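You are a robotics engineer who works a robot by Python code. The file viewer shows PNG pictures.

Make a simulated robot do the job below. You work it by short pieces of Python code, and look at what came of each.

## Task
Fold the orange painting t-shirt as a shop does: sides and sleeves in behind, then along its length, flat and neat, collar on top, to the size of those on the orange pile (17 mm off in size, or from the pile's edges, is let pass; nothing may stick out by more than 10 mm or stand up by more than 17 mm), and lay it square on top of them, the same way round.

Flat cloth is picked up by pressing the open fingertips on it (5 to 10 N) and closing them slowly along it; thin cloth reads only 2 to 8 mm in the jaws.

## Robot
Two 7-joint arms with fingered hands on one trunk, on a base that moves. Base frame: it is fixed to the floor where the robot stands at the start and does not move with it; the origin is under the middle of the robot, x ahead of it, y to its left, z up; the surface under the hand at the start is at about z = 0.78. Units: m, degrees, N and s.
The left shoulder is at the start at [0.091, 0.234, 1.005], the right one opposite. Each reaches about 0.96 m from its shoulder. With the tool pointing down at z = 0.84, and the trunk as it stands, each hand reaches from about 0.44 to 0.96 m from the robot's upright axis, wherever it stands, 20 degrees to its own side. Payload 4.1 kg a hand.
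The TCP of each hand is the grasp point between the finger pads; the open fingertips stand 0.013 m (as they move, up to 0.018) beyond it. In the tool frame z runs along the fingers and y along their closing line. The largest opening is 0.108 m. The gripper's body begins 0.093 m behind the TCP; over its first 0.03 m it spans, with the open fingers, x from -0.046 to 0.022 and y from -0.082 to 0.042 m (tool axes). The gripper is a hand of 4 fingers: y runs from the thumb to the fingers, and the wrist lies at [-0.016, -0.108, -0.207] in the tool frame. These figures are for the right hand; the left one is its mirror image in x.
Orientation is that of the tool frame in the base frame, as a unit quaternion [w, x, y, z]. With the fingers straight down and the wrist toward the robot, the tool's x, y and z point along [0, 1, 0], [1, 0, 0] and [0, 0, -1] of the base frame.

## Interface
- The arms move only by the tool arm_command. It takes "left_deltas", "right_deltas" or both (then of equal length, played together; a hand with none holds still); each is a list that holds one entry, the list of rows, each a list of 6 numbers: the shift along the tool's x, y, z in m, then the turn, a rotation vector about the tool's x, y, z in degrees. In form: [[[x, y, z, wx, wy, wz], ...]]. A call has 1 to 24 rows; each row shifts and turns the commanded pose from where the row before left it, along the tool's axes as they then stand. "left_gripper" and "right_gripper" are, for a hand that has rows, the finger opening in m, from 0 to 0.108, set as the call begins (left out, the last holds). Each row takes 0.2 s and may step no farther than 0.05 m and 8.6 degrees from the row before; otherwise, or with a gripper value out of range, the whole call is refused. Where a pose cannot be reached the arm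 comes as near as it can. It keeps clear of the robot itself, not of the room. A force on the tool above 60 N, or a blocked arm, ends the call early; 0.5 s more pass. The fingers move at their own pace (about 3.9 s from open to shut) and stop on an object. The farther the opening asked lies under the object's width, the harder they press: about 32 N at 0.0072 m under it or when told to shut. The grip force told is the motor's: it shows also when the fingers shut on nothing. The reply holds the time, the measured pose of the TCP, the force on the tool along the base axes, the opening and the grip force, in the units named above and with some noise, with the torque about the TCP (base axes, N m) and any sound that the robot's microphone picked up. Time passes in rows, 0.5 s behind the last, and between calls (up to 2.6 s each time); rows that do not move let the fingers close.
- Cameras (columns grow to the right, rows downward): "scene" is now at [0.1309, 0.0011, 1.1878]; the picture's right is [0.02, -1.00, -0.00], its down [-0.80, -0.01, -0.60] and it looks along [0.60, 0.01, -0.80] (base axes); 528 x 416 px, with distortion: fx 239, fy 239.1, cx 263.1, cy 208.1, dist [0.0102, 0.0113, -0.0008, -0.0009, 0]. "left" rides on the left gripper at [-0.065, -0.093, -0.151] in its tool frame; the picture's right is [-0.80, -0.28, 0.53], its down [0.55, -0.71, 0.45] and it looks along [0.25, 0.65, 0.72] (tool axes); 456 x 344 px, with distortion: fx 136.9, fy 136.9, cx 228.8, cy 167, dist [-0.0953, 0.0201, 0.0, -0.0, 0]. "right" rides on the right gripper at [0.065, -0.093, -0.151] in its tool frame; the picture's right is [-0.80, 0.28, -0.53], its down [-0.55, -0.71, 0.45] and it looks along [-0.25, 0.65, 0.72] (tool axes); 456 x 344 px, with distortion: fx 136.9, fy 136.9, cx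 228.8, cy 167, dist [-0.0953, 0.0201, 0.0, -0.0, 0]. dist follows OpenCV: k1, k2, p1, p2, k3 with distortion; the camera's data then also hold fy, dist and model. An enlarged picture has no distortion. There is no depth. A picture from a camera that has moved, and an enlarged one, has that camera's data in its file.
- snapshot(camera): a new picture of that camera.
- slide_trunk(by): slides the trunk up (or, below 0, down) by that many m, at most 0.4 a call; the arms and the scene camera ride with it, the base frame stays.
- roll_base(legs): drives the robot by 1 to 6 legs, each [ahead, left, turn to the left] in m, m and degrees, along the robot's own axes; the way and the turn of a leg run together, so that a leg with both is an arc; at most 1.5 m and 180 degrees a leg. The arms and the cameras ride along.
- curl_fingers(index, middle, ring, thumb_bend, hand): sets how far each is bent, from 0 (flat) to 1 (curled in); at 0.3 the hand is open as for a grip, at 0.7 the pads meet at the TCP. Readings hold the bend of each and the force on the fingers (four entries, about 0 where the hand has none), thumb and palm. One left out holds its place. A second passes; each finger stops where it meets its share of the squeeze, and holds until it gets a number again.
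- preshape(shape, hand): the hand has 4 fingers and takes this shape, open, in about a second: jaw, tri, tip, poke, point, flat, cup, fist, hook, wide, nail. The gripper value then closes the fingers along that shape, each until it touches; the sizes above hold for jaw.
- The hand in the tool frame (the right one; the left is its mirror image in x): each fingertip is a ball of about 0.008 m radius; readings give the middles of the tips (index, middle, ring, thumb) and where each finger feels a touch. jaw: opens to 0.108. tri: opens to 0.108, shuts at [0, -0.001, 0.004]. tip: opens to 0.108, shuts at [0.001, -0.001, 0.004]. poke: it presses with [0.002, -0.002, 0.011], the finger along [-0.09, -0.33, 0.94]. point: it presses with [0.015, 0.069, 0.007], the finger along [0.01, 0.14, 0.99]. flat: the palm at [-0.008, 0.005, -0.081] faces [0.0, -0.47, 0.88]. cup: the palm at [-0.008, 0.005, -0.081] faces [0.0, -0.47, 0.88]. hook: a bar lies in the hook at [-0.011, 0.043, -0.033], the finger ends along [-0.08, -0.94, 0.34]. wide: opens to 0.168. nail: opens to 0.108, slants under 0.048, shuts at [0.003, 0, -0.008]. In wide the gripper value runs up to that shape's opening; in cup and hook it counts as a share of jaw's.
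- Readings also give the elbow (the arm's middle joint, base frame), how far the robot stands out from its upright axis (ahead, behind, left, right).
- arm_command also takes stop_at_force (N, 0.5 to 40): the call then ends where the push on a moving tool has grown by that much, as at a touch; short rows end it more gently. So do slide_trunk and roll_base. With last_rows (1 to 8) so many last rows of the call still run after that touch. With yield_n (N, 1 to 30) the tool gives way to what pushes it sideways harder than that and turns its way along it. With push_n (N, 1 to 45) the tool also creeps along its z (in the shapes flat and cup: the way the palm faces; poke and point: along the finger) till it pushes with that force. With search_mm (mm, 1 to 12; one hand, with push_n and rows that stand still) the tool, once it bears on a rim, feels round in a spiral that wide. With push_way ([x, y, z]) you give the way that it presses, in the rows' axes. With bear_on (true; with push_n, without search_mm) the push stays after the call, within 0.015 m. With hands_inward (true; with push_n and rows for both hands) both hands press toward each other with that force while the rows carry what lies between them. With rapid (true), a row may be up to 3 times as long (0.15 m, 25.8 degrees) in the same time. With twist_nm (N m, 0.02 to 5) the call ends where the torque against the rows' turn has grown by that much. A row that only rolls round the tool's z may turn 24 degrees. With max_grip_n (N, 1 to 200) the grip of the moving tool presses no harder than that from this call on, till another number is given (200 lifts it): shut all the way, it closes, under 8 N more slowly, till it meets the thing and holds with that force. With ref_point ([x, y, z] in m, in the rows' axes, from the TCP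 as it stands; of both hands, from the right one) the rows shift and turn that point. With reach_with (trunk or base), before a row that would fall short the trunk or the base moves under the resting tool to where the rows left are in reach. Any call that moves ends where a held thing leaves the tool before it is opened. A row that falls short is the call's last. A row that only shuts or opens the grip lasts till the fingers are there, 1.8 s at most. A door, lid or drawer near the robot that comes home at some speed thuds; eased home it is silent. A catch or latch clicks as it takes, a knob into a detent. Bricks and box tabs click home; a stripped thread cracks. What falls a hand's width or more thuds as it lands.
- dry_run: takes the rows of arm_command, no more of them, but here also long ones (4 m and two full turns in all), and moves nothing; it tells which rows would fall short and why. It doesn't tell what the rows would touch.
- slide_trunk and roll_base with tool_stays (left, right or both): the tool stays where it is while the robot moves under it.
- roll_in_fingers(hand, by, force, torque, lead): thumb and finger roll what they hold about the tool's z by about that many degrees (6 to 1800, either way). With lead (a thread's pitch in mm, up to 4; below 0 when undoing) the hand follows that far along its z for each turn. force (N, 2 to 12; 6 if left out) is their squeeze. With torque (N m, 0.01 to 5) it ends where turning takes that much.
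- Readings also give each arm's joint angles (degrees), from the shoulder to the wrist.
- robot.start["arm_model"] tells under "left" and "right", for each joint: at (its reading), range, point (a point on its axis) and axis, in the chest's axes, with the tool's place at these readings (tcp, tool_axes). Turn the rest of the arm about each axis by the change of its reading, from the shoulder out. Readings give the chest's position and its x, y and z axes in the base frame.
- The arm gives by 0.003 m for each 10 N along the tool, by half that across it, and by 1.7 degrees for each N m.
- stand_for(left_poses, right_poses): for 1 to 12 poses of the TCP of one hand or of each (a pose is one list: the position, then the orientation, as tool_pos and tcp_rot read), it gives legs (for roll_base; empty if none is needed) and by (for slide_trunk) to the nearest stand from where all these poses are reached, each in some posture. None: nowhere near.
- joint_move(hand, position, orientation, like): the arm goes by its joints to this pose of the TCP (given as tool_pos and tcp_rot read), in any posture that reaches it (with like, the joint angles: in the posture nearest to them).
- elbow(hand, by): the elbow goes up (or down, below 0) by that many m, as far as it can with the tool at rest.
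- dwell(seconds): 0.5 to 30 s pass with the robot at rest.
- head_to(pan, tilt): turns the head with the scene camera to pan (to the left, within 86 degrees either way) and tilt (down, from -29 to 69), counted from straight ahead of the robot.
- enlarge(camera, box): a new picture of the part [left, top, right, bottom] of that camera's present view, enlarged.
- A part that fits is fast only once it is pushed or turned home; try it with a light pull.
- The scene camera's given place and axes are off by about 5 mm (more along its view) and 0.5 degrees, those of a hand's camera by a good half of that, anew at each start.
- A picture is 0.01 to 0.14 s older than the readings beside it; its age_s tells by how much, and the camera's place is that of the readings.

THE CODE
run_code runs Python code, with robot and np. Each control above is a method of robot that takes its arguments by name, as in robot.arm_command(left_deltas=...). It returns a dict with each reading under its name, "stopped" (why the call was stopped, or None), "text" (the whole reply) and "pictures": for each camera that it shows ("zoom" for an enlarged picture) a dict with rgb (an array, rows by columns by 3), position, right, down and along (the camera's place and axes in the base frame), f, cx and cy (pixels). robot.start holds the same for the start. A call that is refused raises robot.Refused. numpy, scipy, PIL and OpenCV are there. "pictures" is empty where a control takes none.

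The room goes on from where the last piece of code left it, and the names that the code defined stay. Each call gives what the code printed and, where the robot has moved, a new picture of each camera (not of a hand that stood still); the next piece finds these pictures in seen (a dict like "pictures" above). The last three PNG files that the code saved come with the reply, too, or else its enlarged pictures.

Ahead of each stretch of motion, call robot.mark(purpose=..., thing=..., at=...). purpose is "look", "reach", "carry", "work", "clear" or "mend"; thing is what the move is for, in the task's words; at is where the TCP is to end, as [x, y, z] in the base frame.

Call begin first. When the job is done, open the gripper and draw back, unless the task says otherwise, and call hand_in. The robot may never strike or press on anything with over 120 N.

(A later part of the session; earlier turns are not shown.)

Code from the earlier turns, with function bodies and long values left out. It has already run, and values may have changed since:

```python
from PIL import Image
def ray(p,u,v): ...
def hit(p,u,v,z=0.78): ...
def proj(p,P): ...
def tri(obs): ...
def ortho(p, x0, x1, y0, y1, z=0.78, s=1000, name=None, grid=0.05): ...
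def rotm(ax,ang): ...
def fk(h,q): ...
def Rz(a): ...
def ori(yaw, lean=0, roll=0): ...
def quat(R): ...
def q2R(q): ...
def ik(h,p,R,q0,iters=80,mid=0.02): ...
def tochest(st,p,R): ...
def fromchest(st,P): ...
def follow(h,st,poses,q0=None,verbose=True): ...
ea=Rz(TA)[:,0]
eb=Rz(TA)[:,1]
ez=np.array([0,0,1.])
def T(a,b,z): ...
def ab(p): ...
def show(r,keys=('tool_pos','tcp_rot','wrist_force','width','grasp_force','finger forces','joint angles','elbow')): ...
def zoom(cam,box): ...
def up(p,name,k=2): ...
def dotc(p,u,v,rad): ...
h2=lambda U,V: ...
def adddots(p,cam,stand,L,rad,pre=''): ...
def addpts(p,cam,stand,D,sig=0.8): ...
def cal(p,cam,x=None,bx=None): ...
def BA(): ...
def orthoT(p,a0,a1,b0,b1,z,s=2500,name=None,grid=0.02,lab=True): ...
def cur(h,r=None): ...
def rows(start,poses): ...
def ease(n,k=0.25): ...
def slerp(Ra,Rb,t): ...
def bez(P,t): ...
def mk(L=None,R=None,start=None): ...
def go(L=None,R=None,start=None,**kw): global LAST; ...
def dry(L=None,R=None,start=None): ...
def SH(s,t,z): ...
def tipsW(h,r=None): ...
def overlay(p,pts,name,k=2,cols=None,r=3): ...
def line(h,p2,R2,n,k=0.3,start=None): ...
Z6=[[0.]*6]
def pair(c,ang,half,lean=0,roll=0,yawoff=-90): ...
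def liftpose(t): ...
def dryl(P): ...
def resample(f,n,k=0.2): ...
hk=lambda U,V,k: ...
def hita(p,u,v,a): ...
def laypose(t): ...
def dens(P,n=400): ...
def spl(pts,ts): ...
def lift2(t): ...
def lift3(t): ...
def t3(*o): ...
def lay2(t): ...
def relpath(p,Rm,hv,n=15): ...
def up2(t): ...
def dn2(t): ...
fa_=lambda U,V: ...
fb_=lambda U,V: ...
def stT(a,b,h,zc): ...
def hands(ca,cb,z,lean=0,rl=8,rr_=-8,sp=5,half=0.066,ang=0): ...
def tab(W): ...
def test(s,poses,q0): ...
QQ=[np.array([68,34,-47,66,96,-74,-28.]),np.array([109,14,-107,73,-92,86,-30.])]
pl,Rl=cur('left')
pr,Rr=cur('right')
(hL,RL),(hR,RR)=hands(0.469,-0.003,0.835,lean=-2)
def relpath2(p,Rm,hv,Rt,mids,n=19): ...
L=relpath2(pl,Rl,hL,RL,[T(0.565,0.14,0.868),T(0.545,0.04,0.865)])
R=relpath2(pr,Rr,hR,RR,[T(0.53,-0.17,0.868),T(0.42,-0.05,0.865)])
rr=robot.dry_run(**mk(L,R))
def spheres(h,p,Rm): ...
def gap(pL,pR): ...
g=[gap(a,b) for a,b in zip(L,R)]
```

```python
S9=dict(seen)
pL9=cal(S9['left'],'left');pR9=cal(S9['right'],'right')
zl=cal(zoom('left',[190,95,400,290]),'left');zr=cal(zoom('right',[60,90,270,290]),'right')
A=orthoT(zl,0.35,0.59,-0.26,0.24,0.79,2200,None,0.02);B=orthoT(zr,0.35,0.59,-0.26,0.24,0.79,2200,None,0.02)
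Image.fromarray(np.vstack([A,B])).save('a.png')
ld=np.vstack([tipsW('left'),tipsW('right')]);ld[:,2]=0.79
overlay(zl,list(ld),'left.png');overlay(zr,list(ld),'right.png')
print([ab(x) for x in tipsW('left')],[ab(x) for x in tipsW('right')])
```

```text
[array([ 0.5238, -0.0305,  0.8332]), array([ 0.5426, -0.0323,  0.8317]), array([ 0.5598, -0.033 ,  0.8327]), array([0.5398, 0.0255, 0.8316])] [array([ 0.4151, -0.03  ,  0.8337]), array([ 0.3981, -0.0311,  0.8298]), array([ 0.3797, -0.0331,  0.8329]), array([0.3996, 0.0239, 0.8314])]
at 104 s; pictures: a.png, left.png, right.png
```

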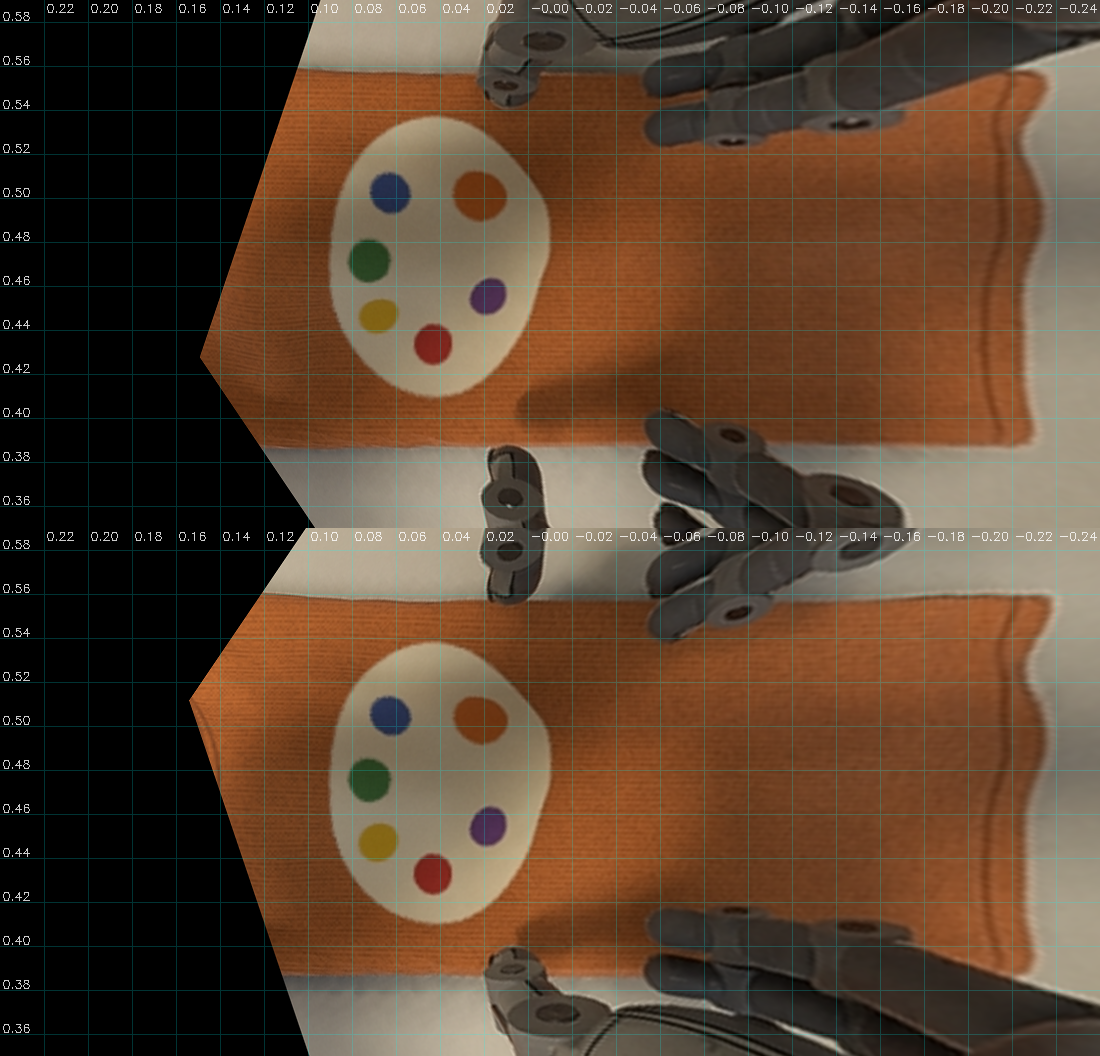

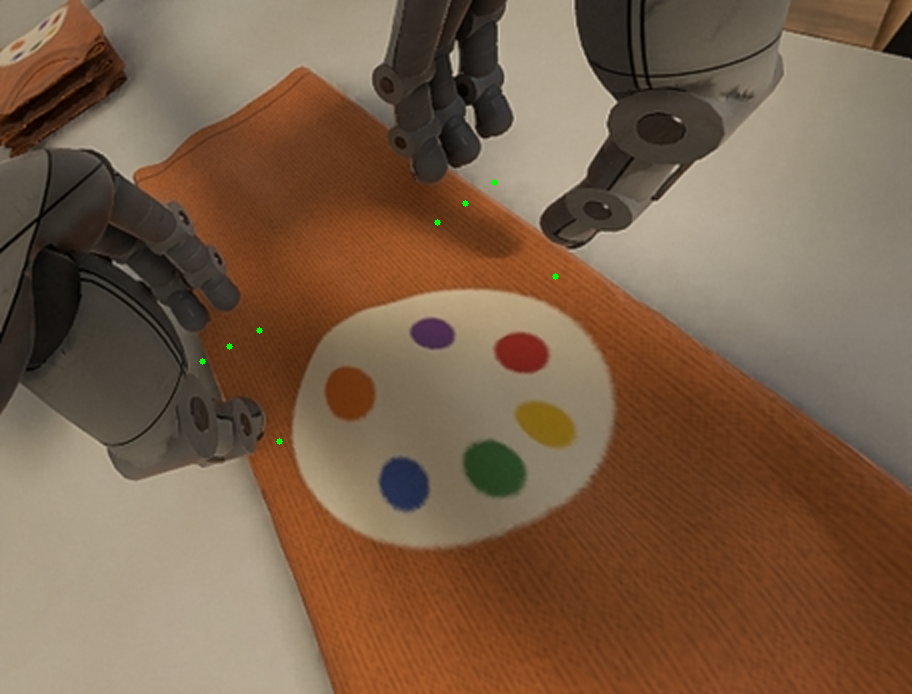

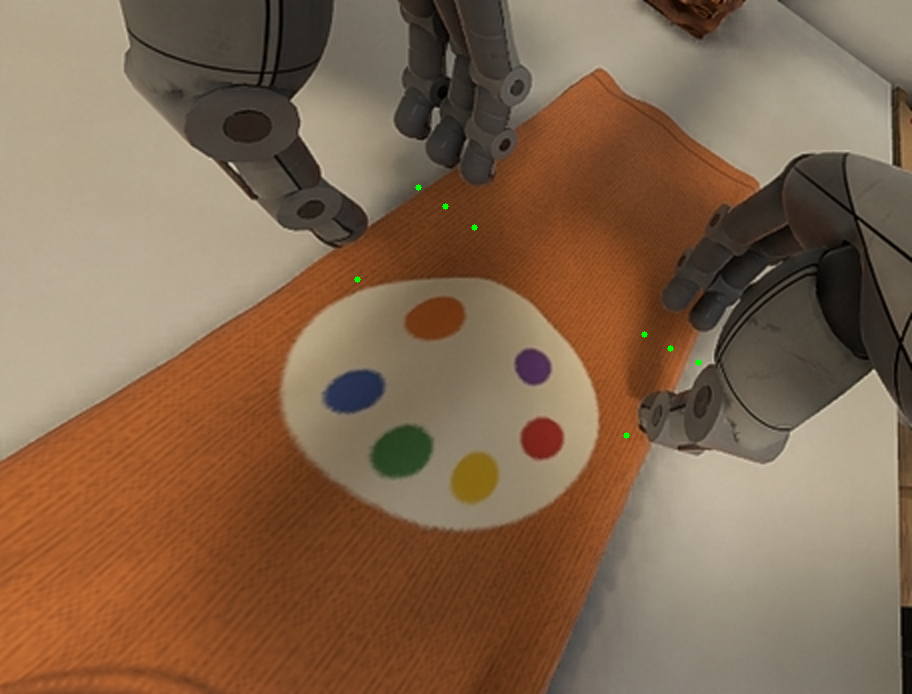

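```python
(gL,RL),(gR,RR)=hands(0.4715,-0.003,0.803,lean=-2,rl=8.7,rr_=-8.7,half=0.063)
L=line('left',gL,RL,5);R=line('right',gR,RR,5)
rr=robot.dry_run(**mk(L,R));print(rr['text'],gap(L[-1],R[-1]))
if 'every row is in reach' in rr['text']:
    robot.mark(purpose='reach',thing='orange painting t-shirt',at=gR.tolist())
    r=go(L,R)
    r=robot.arm_command(left_deltas=[Z6*8],right_deltas=[Z6*8],push_n=7);LAST=r;show(r,('tool_pos','wrist_force','width'))
    print([ab(x) for x in tipsW('left')],[ab(x) for x in tipsW('right')])
```

```text
every row is in reach
left fingertips at the last pose, as now bent (base frame): [[0.512, -0.106, 0.8], [0.53, -0.111, 0.799], [0.547, -0.115, 0.8], [0.536, -0.054, 0.799]]
right fingertips at the last pose, as now bent (base frame): [[0.41, -0.091, 0.801], [0.394, -0.089, 0.797], [0.375, -0.088, 0.799], [0.404, -0.034, 0.798]] 0.01789019182576399
t 105.1 stopped None base [-0.1198, 0.012, -8.5] chest [-0.1123, 0.0089, 1.1286]
left {'tool_pos': [0.5284, -0.0816, 0.8026], 'tcp_rot': [0.008, 0.99, -0.116, -0.075], 'wrist_force': [-1.5, -0.3, -1.6], 'width': 0.04, 'grasp_force': 0.1, 'finger forces': [0.0, 0.0, 0.0, 0.0, 0.0, 0.1], 'joint angles': [66.7, 31.1, -59.5, 77.8, 103.2, -68.5, -42.4], 'elbow': [0.37, 0.278, 1.032]}
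right {'tool_pos': [0.4037, -0.0619, 0.8025], 'tcp_rot': [0.018, 0.997, -0.029, 0.076], 'wrist_force': [-4.3, -0.6, 0.1], 'width': 0.0391, 'grasp_force': 0.0, 'finger forces': [0.1, 0.0, 0.0, 0.0, 0.0, 0.1], 'joint angles': [97.4, 13.7, -103.3, 83.6, -93.1, 97.6, -4.6], 'elbow': [0.322, -0.226, 1.176]}
  >> left joints allow a turn about the tool's z of: [30.0, -10.0]
  >> right joints allow a turn about the tool's z of: [10.0, -240.0]
left off mm [ 0.1 -0.6 -0.4] deg [ 0.  -0.3  0.2]
right off mm [ 0.   0.7 -0.5] deg [ 0.2 -0.1 -0.1]
t 107.2 stopped None base [-0.1197, 0.012, -8.5] chest [-0.1142, 0.0091, 1.1285]
left {'tool_pos': [0.5269, -0.0815, 0.7964], 'wrist_force': [-1.0, 0.3, 7.7], 'width': 0.0377}
right {'tool_pos': [0.404, -0.0623, 0.7975], 'wrist_force': [-4.6, -0.7, 6.4], 'width': 0.0403}
  >> left joints allow a turn about the tool's z of: [30.0, -10.0]
  >> right joints allow a turn about the tool's z of: [0.0, -240.0]
[array([ 0.5212, -0.0307,  0.794 ]), array([ 0.5397, -0.0316,  0.7914]), array([ 0.5572, -0.0333,  0.7936]), array([0.5373, 0.0233, 0.7923])] [array([ 0.4202, -0.0296,  0.7959]), array([ 0.4013, -0.0317,  0.7926]), array([ 0.3848, -0.0326,  0.7945]), array([0.4048, 0.0243, 0.7937])]
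at 107 s; pictures: scene, right, left
```

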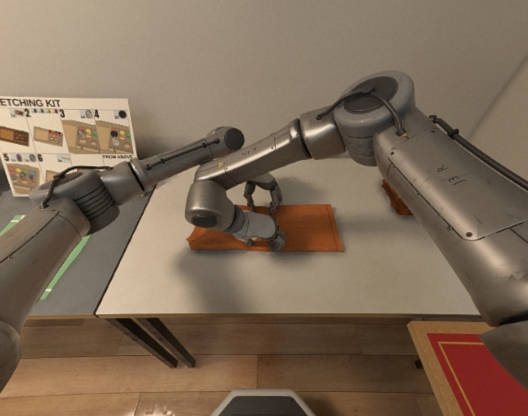

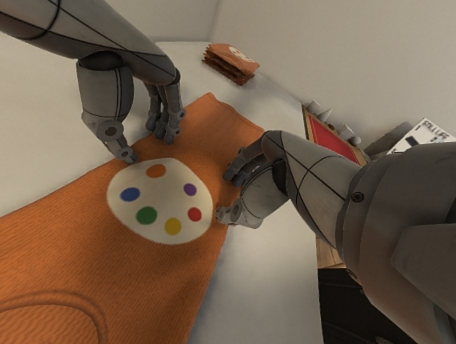

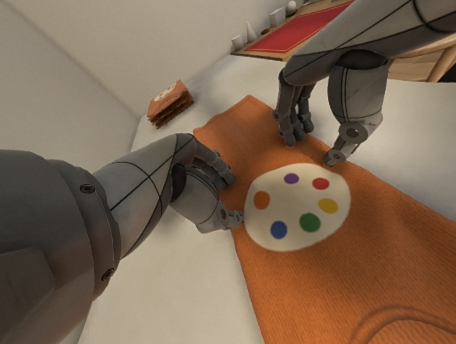

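```python
robot.mark(purpose='work',thing='orange painting t-shirt',at=gR.tolist())
r=robot.arm_command(left_deltas=[Z6*9],right_deltas=[Z6*9],left_gripper=0.0,right_gripper=0.0,push_n=7,max_grip_n=12);LAST=r;show(r,('tool_pos','wrist_force','width','grasp_force'))
print(r['left_fingertips'],r['right_fingertips'])
up(zoom('right',[80,100,270,260]),'right.png');up(zoom('left',[190,100,380,260]),'left.png');up(zoom('scene',[215,195,320,275]),'a.png')
```

```text
t 111.5 stopped None base [-0.1198, 0.012, -8.5] chest [-0.1145, 0.0089, 1.1285]
left {'tool_pos': [0.5264, -0.0825, 0.7959], 'wrist_force': [-3.1, 2.3, 8.2], 'width': 0.0, 'grasp_force': 11.9}
right {'tool_pos': [0.4042, -0.0622, 0.7985], 'wrist_force': [-3.4, -0.9, 5.8], 'width': 0.0, 'grasp_force': 12.4}
  >> left joints allow a turn about the tool's z of: [30.0, -10.0]
  >> right joints allow a turn about the tool's z of: [0.0, -240.0]
[[-0.0076, 0.0032, 0.0052], [0.01, 0.0085, 0.0037], [0.0272, 0.0006, -0.0005], [0.0, -0.0121, 0.0031]] [[0.0111, 0.0044, 0.0046], [-0.0099, 0.0076, 0.0048], [-0.0271, 0.0009, 0.0008], [0.0005, -0.0109, 0.0042]]
at 112 s; pictures: scene, right, left, right.png, left.png, a.png
```

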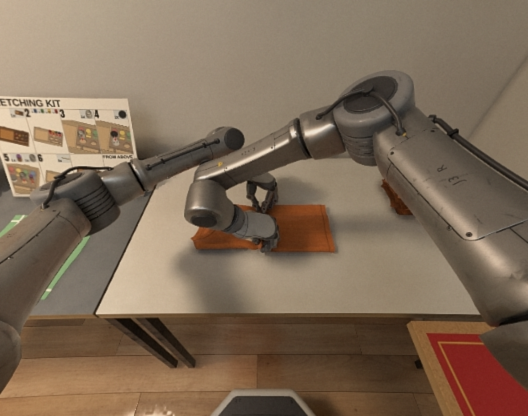

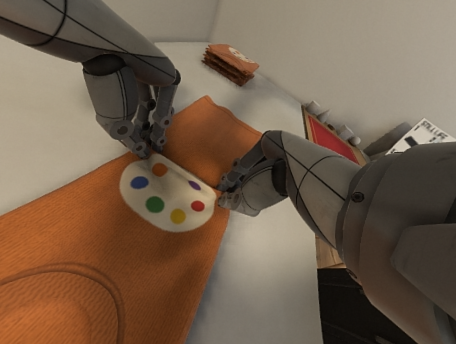

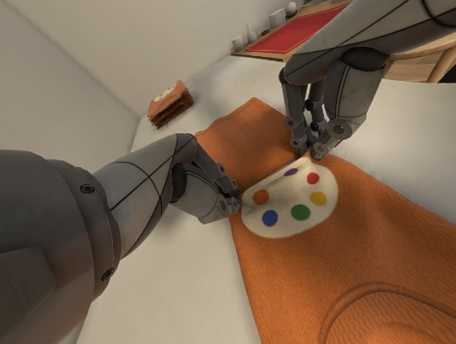

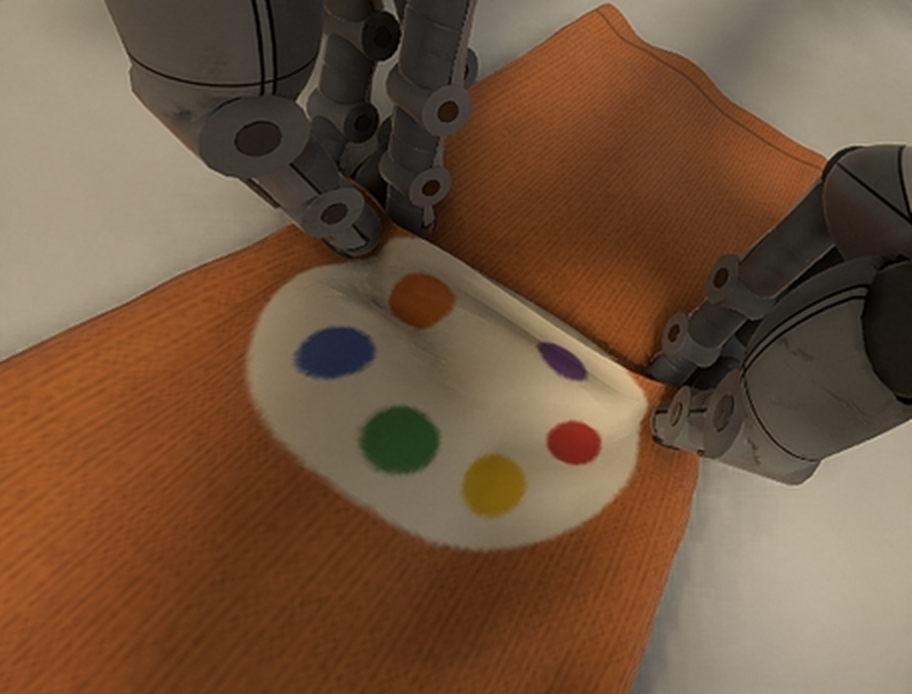

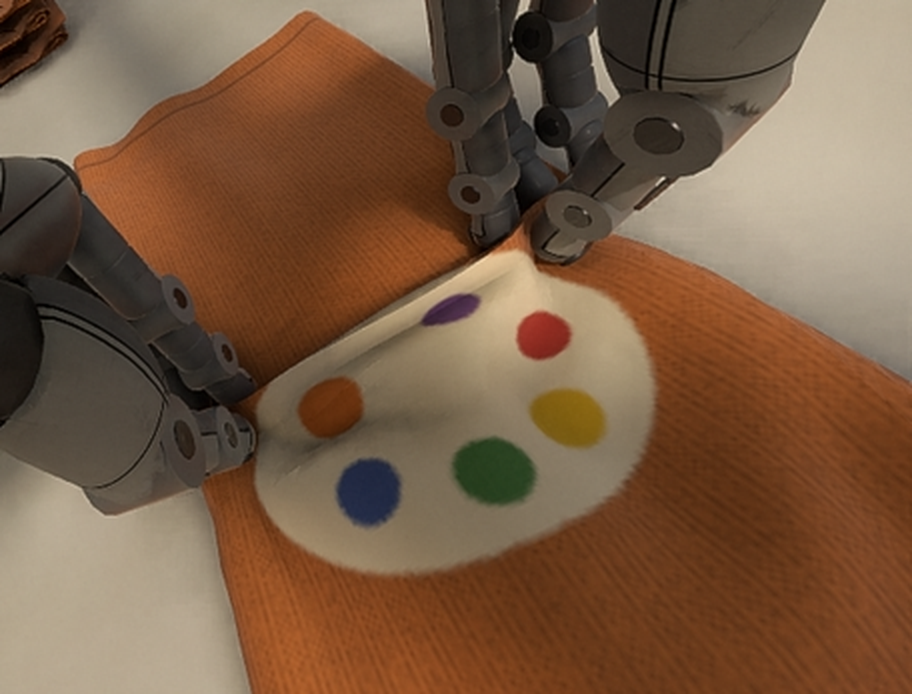

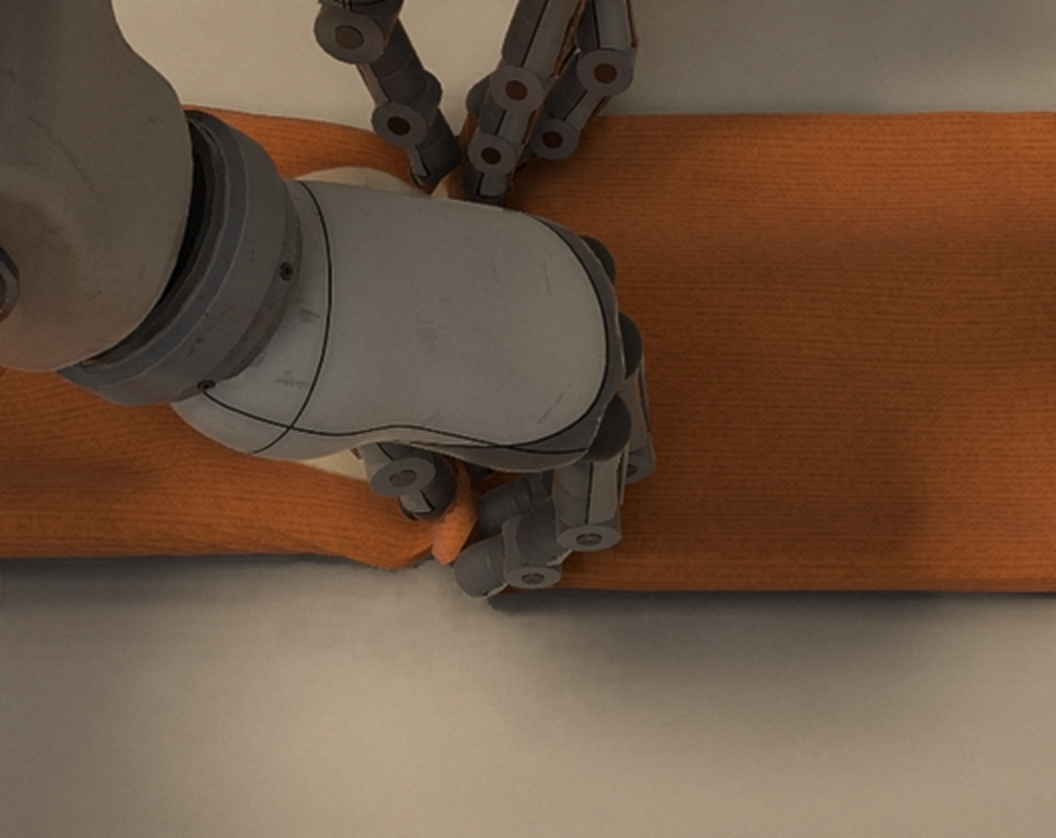

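```python
pl,Rl=cur('left');pr,Rr=cur('right')
ts=ease(11,0.3);d=0.015*eb+0.105*ez
L=[(pl+d*t,Rl) for t in ts];R=[(pr+d*t,Rr) for t in ts]
rr=robot.dry_run(**mk(L,R));print(rr['text'])
if 'every row is in reach' in rr['text']:
    robot.mark(purpose='work',thing='orange painting t-shirt',at=R[-1][0].tolist())
    r=go(L,R)
    print(r['left_fingertips'],r['right_fingertips'])
    up(zoom('right',[40,90,270,300]),'right.png');up(zoom('left',[190,90,420,300]),'left.png');up(zoom('scene',[200,180,330,280]),'a.png')
```

```text
every row is in reach
left fingertips at the last pose, as now bent (base frame): [[0.52, -0.068, 0.891], [0.536, -0.077, 0.89], [0.555, -0.074, 0.891], [0.531, -0.055, 0.892]]
right fingertips at the last pose, as now bent (base frame): [[0.418, -0.052, 0.898], [0.397, -0.055, 0.895], [0.38, -0.047, 0.896], [0.409, -0.037, 0.897]]
t 114.2 stopped None base [-0.1198, 0.012, -8.5] chest [-0.1124, 0.0089, 1.1283]
left {'tool_pos': [0.5294, -0.0665, 0.8951], 'tcp_rot': [0.008, 0.99, -0.116, -0.075], 'wrist_force': [-2.4, 0.9, -6.0], 'width': 0.0, 'grasp_force': 11.8, 'finger forces': [0.0, 0.0, 0.0, 0.0, 0.0, 0.1], 'joint angles': [71.3, 36.0, -54.9, 83.3, 106.6, -74.1, -36.7], 'elbow': [0.377, 0.299, 1.075]}
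right {'tool_pos': [0.4066, -0.047, 0.9013], 'tcp_rot': [0.018, 0.997, -0.029, 0.076], 'wrist_force': [-3.6, -0.5, -0.2], 'width': 0.0, 'grasp_force': 11.4, 'finger forces': [0.0, 0.0, 0.0, 0.1, 0.0, 0.1], 'joint angles': [107.9, 16.8, -100.9, 85.6, -84.2, 100.6, -7.8], 'elbow': [0.309, -0.2221, 1.253]}
  >> left joints allow a turn about the tool's z of: [40.0, -10.0]
  >> right joints allow a turn about the tool's z of: [10.0, -240.0]
left off mm [ 0.8  1.2 -5.8] deg [ 0.2  0.3 -0. ]
right off mm [ 0.2  0.4 -2.2] deg [0.  0.1 0. ]
[[-0.0095, 0.0041, 0.0053], [0.0095, 0.0064, 0.0039], [0.0272, 0.0006, -0.0005], [-0.0007, -0.0111, 0.0043]] [[0.0104, 0.0026, 0.0048], [-0.0099, 0.0076, 0.0048], [-0.0271, 0.0009, 0.0008], [0.0005, -0.0109, 0.0042]]
at 116 s; pictures: scene, right, left, right.png, left.png, a.png
```

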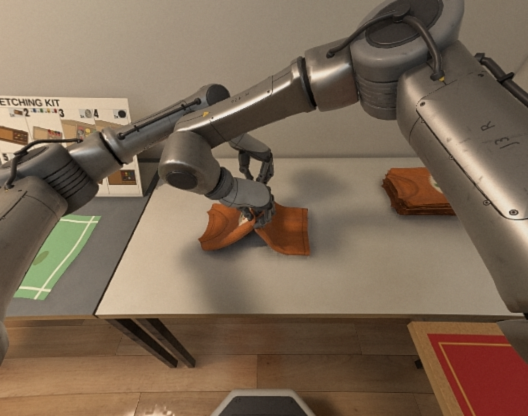

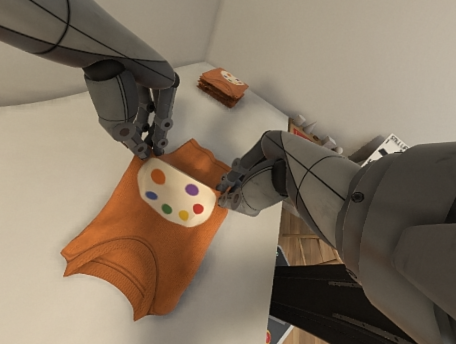

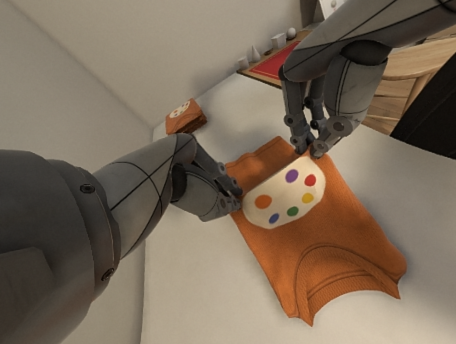

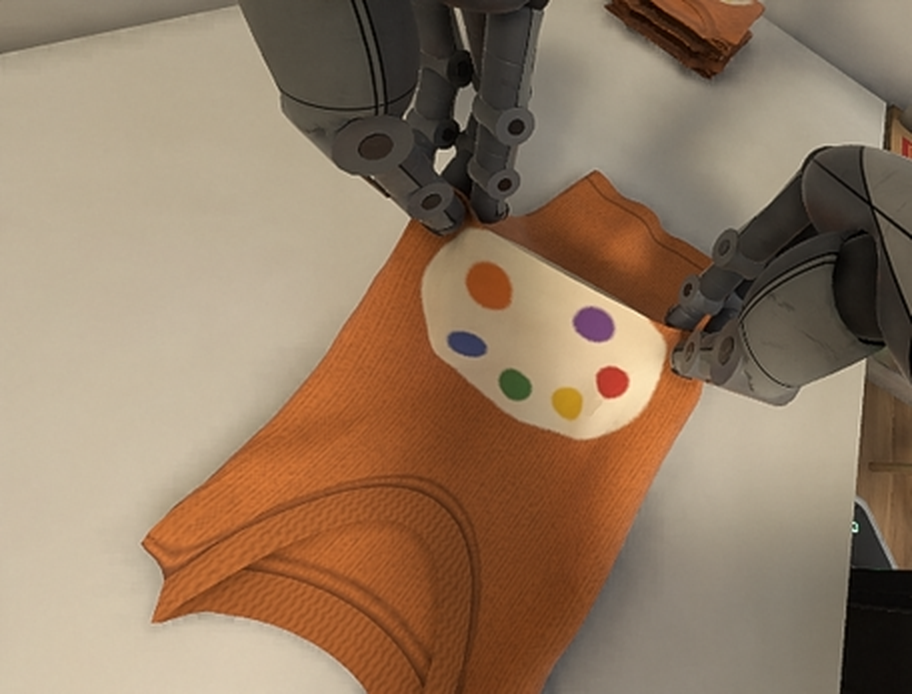

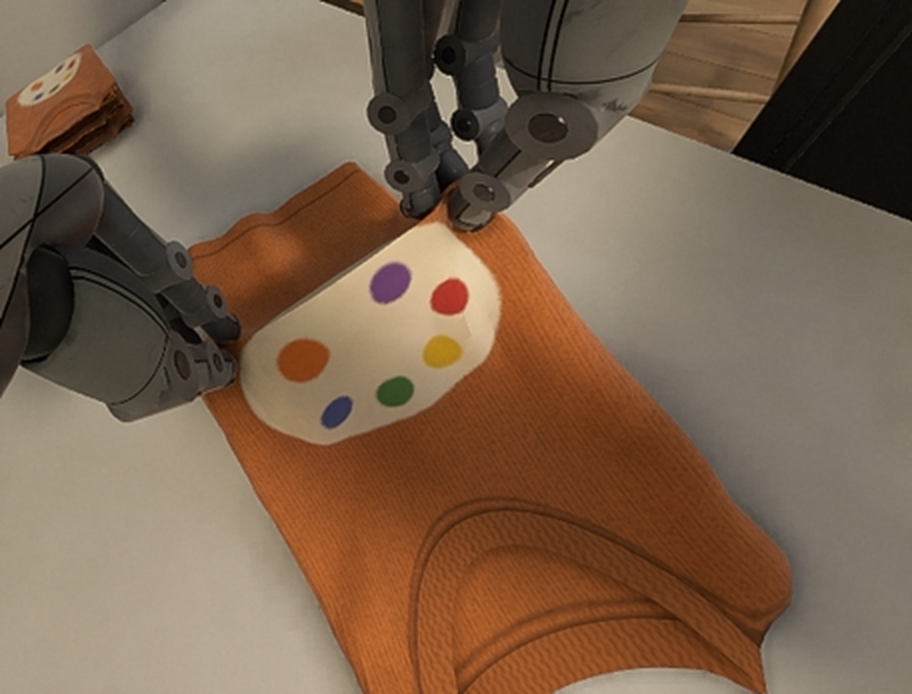

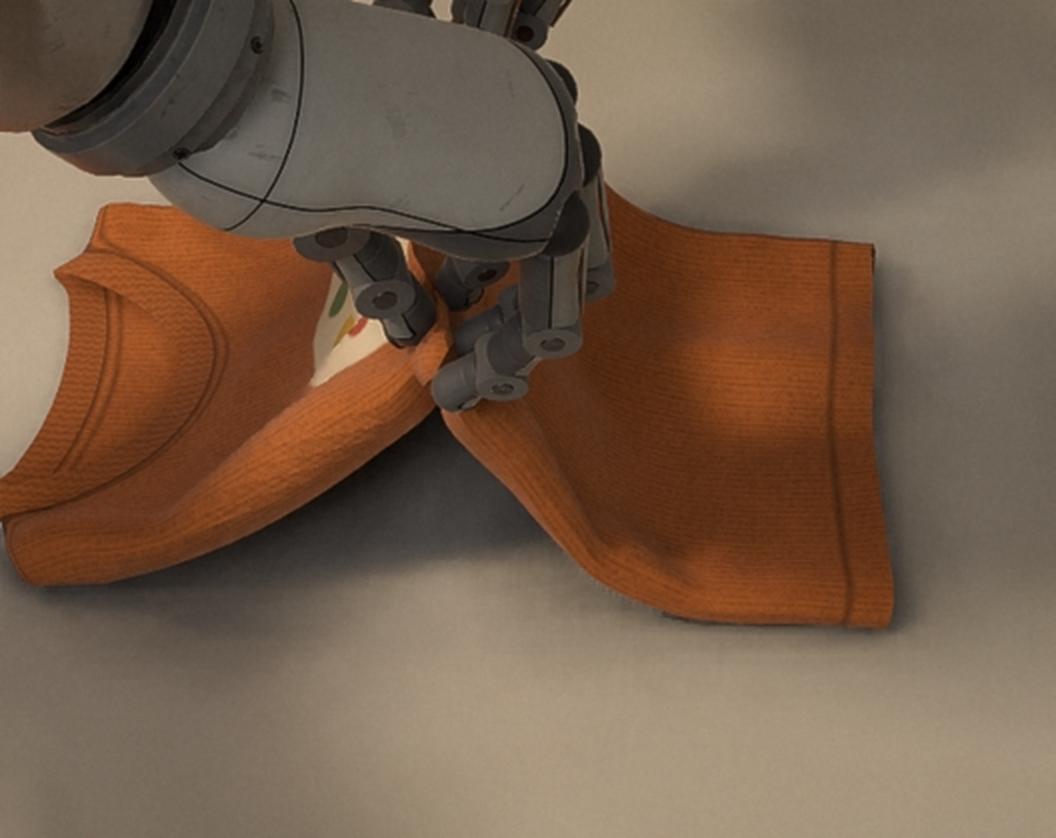

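```python
pl,Rl=cur('left');pr,Rr=cur('right')
ts=ease(16,0.25)
eL=pl.copy();eR=pr.copy();eL[2]=1.079;eR[2]=1.081;eL-=0.012*eb;eR-=0.012*eb
L=[(pl+(eL-pl)*t,Rl) for t in ts];R=[(pr+(eR-pr)*t,Rr) for t in ts]
rr=robot.dry_run(**mk(L,R));print(rr['text'])
if 'every row is in reach' in rr['text']:
    robot.mark(purpose='work',thing='orange painting t-shirt',at=R[-1][0].tolist())
    r=go(L,R)
    print(r['left_fingertips'],r['right_fingertips'])
    zr=cal(zoom('right',[90,110,270,290]),'right');up(zr,'right.png');zl=cal(zoom('left',[190,110,370,290]),'left');up(zl,'left.png');zs=cal(zoom('scene',[200,110,330,250]),'scene');up(zs,'a.png')
```

```text
every row is in reach
left fingertips at the last pose, as now bent (base frame): [[0.516, -0.08, 1.075], [0.534, -0.088, 1.074], [0.553, -0.086, 1.075], [0.528, -0.068, 1.075]]
right fingertips at the last pose, as now bent (base frame): [[0.415, -0.063, 1.078], [0.394, -0.067, 1.075], [0.377, -0.059, 1.076], [0.406, -0.049, 1.077]]
t 123.0 stopped None base [-0.1198, 0.012, -8.5] chest [-0.1128, 0.0088, 1.1286]
left {'tool_pos': [0.5269, -0.0791, 1.0792], 'tcp_rot': [0.007, 0.99, -0.117, -0.074], 'wrist_force': [-3.0, 0.9, -6.9], 'width': 0.0, 'grasp_force': 12.1, 'finger forces': [0.0, 0.1, 0.1, 0.1, 0.0, 0.1], 'joint angles': [86.6, 37.5, -49.6, 78.7, 115.9, -84.4, -29.3], 'elbow': [0.386, 0.277, 1.18]}
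right {'tool_pos': [0.4041, -0.0596, 1.0814], 'tcp_rot': [0.018, 0.997, -0.028, 0.076], 'wrist_force': [-2.2, -0.9, -0.9], 'width': 0.0, 'grasp_force': 11.9, 'finger forces': [0.0, 0.0, 0.0, 0.0, 0.0, 0.1], 'joint angles': [131.0, 25.5, -107.5, 85.8, -66.2, 100.8, -22.2], 'elbow': [0.233, -0.226, 1.404]}
  >> left joints allow a turn about the tool's z of: [40.0, -10.0]
  >> right joints allow a turn about the tool's z of: [20.0, -150.0]
left off mm [-0.7 -0.7  0.2] deg [ 0.1 -0.1 -0.1]
right off mm [-0.7 -0.7  0.4] deg [-0.   0.   0.1]
[[-0.0095, 0.0041, 0.0053], [0.0095, 0.0064, 0.0039], [0.0272, 0.0006, -0.0005], [-0.0007, -0.0111, 0.0043]] [[0.0104, 0.0026, 0.0048], [-0.0099, 0.0076, 0.0048], [-0.0264, 0.001, 0.0002], [0.0005, -0.0109, 0.0042]]
at 124 s; pictures: scene, right, left, right.png, left.png, a.png
```

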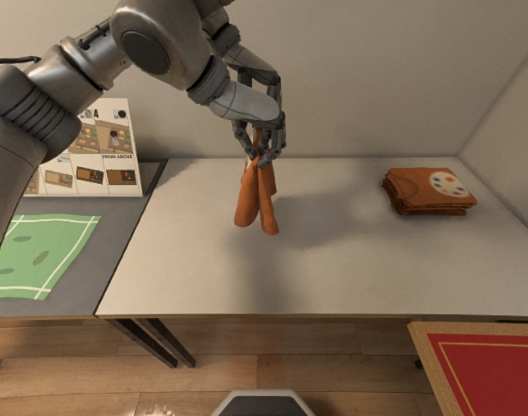

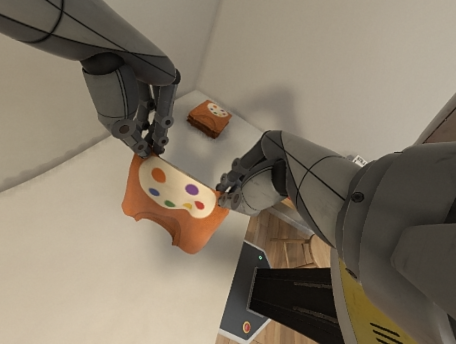

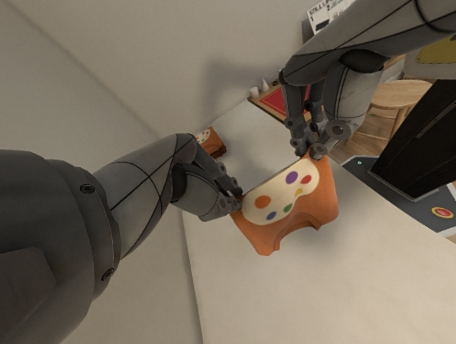

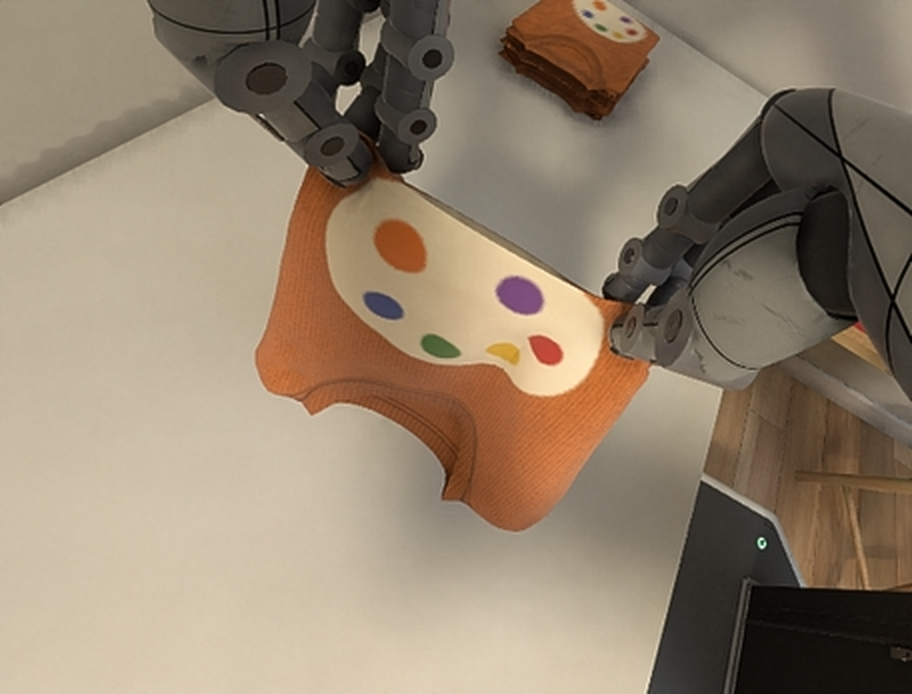

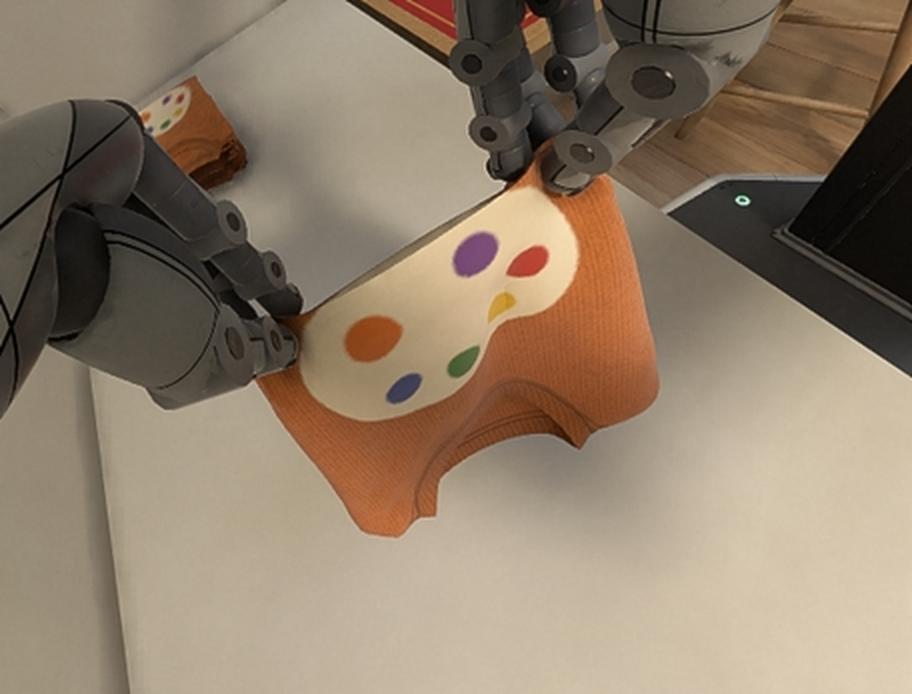

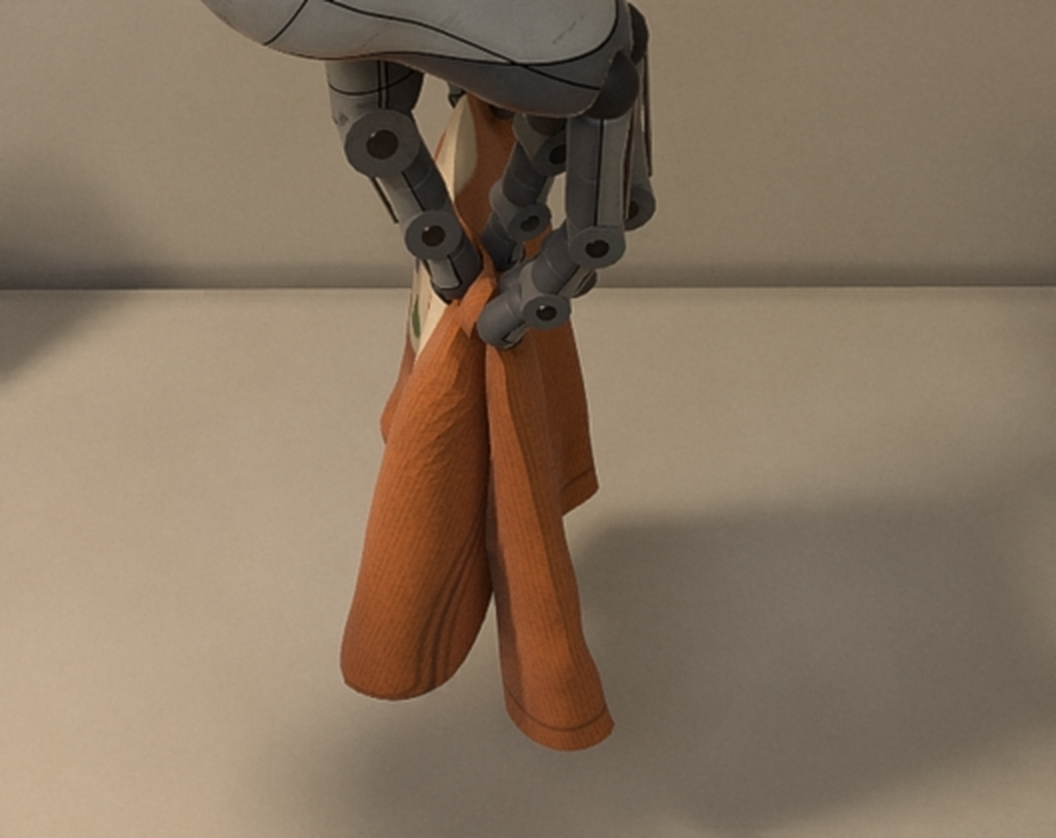

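```python
S10=dict(seen)
print('colF',t3((zr,312,414),(zl,436,516)),'colN',t3((zr,443,500),(zl,583,448)))
for n,o in dict(orange=((zr,400,246),(zl,373,339)),blue=((zr,383,305),(zl,403,388)),green=((zr,440,346),(zl,463,361)),yel=((zr,503,354),(zl,501,306)),red=((zr,545,350),(zl,528,261)),purple=((zr,520,294),(zl,476,254))).items(): print(n,t3(*o))
print('shN',t3((zr,520,530),(zl,657,400),(zs,346,680)),'shF',t3((zr,262,385),(zl,390,537),(zs,383,435)))
print(ab(cur('left')[0]),ab(cur('right')[0]))
z1=cal(zoom('scene',[225,160,295,245]),'scene');up(z1,'a.png',2.2)
z2=cal(zoom('right',[110,175,230,265]),'right');up(z2,'right.png',2.2)
z3=cal(zoom('left',[235,160,355,265]),'left');up(z3,'left.png',2.2)
```

```text
colF (array([0.5278, 0.0577, 0.8786]), array([0.7, 0.7])) colN (array([0.4327, 0.0635, 0.8801]), array([0.5, 0.5]))
orange (array([0.5015, 0.0218, 1.0605]), array([0.6, 0.6]))
blue (array([0.5021, 0.0297, 1.0201]), array([0.4, 0.4]))
green (array([0.4733, 0.0292, 1.0099]), array([0.5, 0.5]))
yel (array([0.4472, 0.0213, 1.0204]), array([0.1, 0.1]))
red (array([0.4327, 0.0196, 1.0429]), array([0.1, 0.1]))
purple (array([0.453 , 0.0177, 1.0689]), array([0.7, 0.7]))
shN (array([0.3864, 0.0615, 0.8987]), array([2.4, 2.3, 0.3])) shF (array([0.5593, 0.0581, 0.8812]), array([2. , 1.5, 2.8]))
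[ 0.5328 -0.0013  1.0792] [0.4085 0.0001 1.0814]
at 124 s; pictures: a.png, right.png, left.png
```

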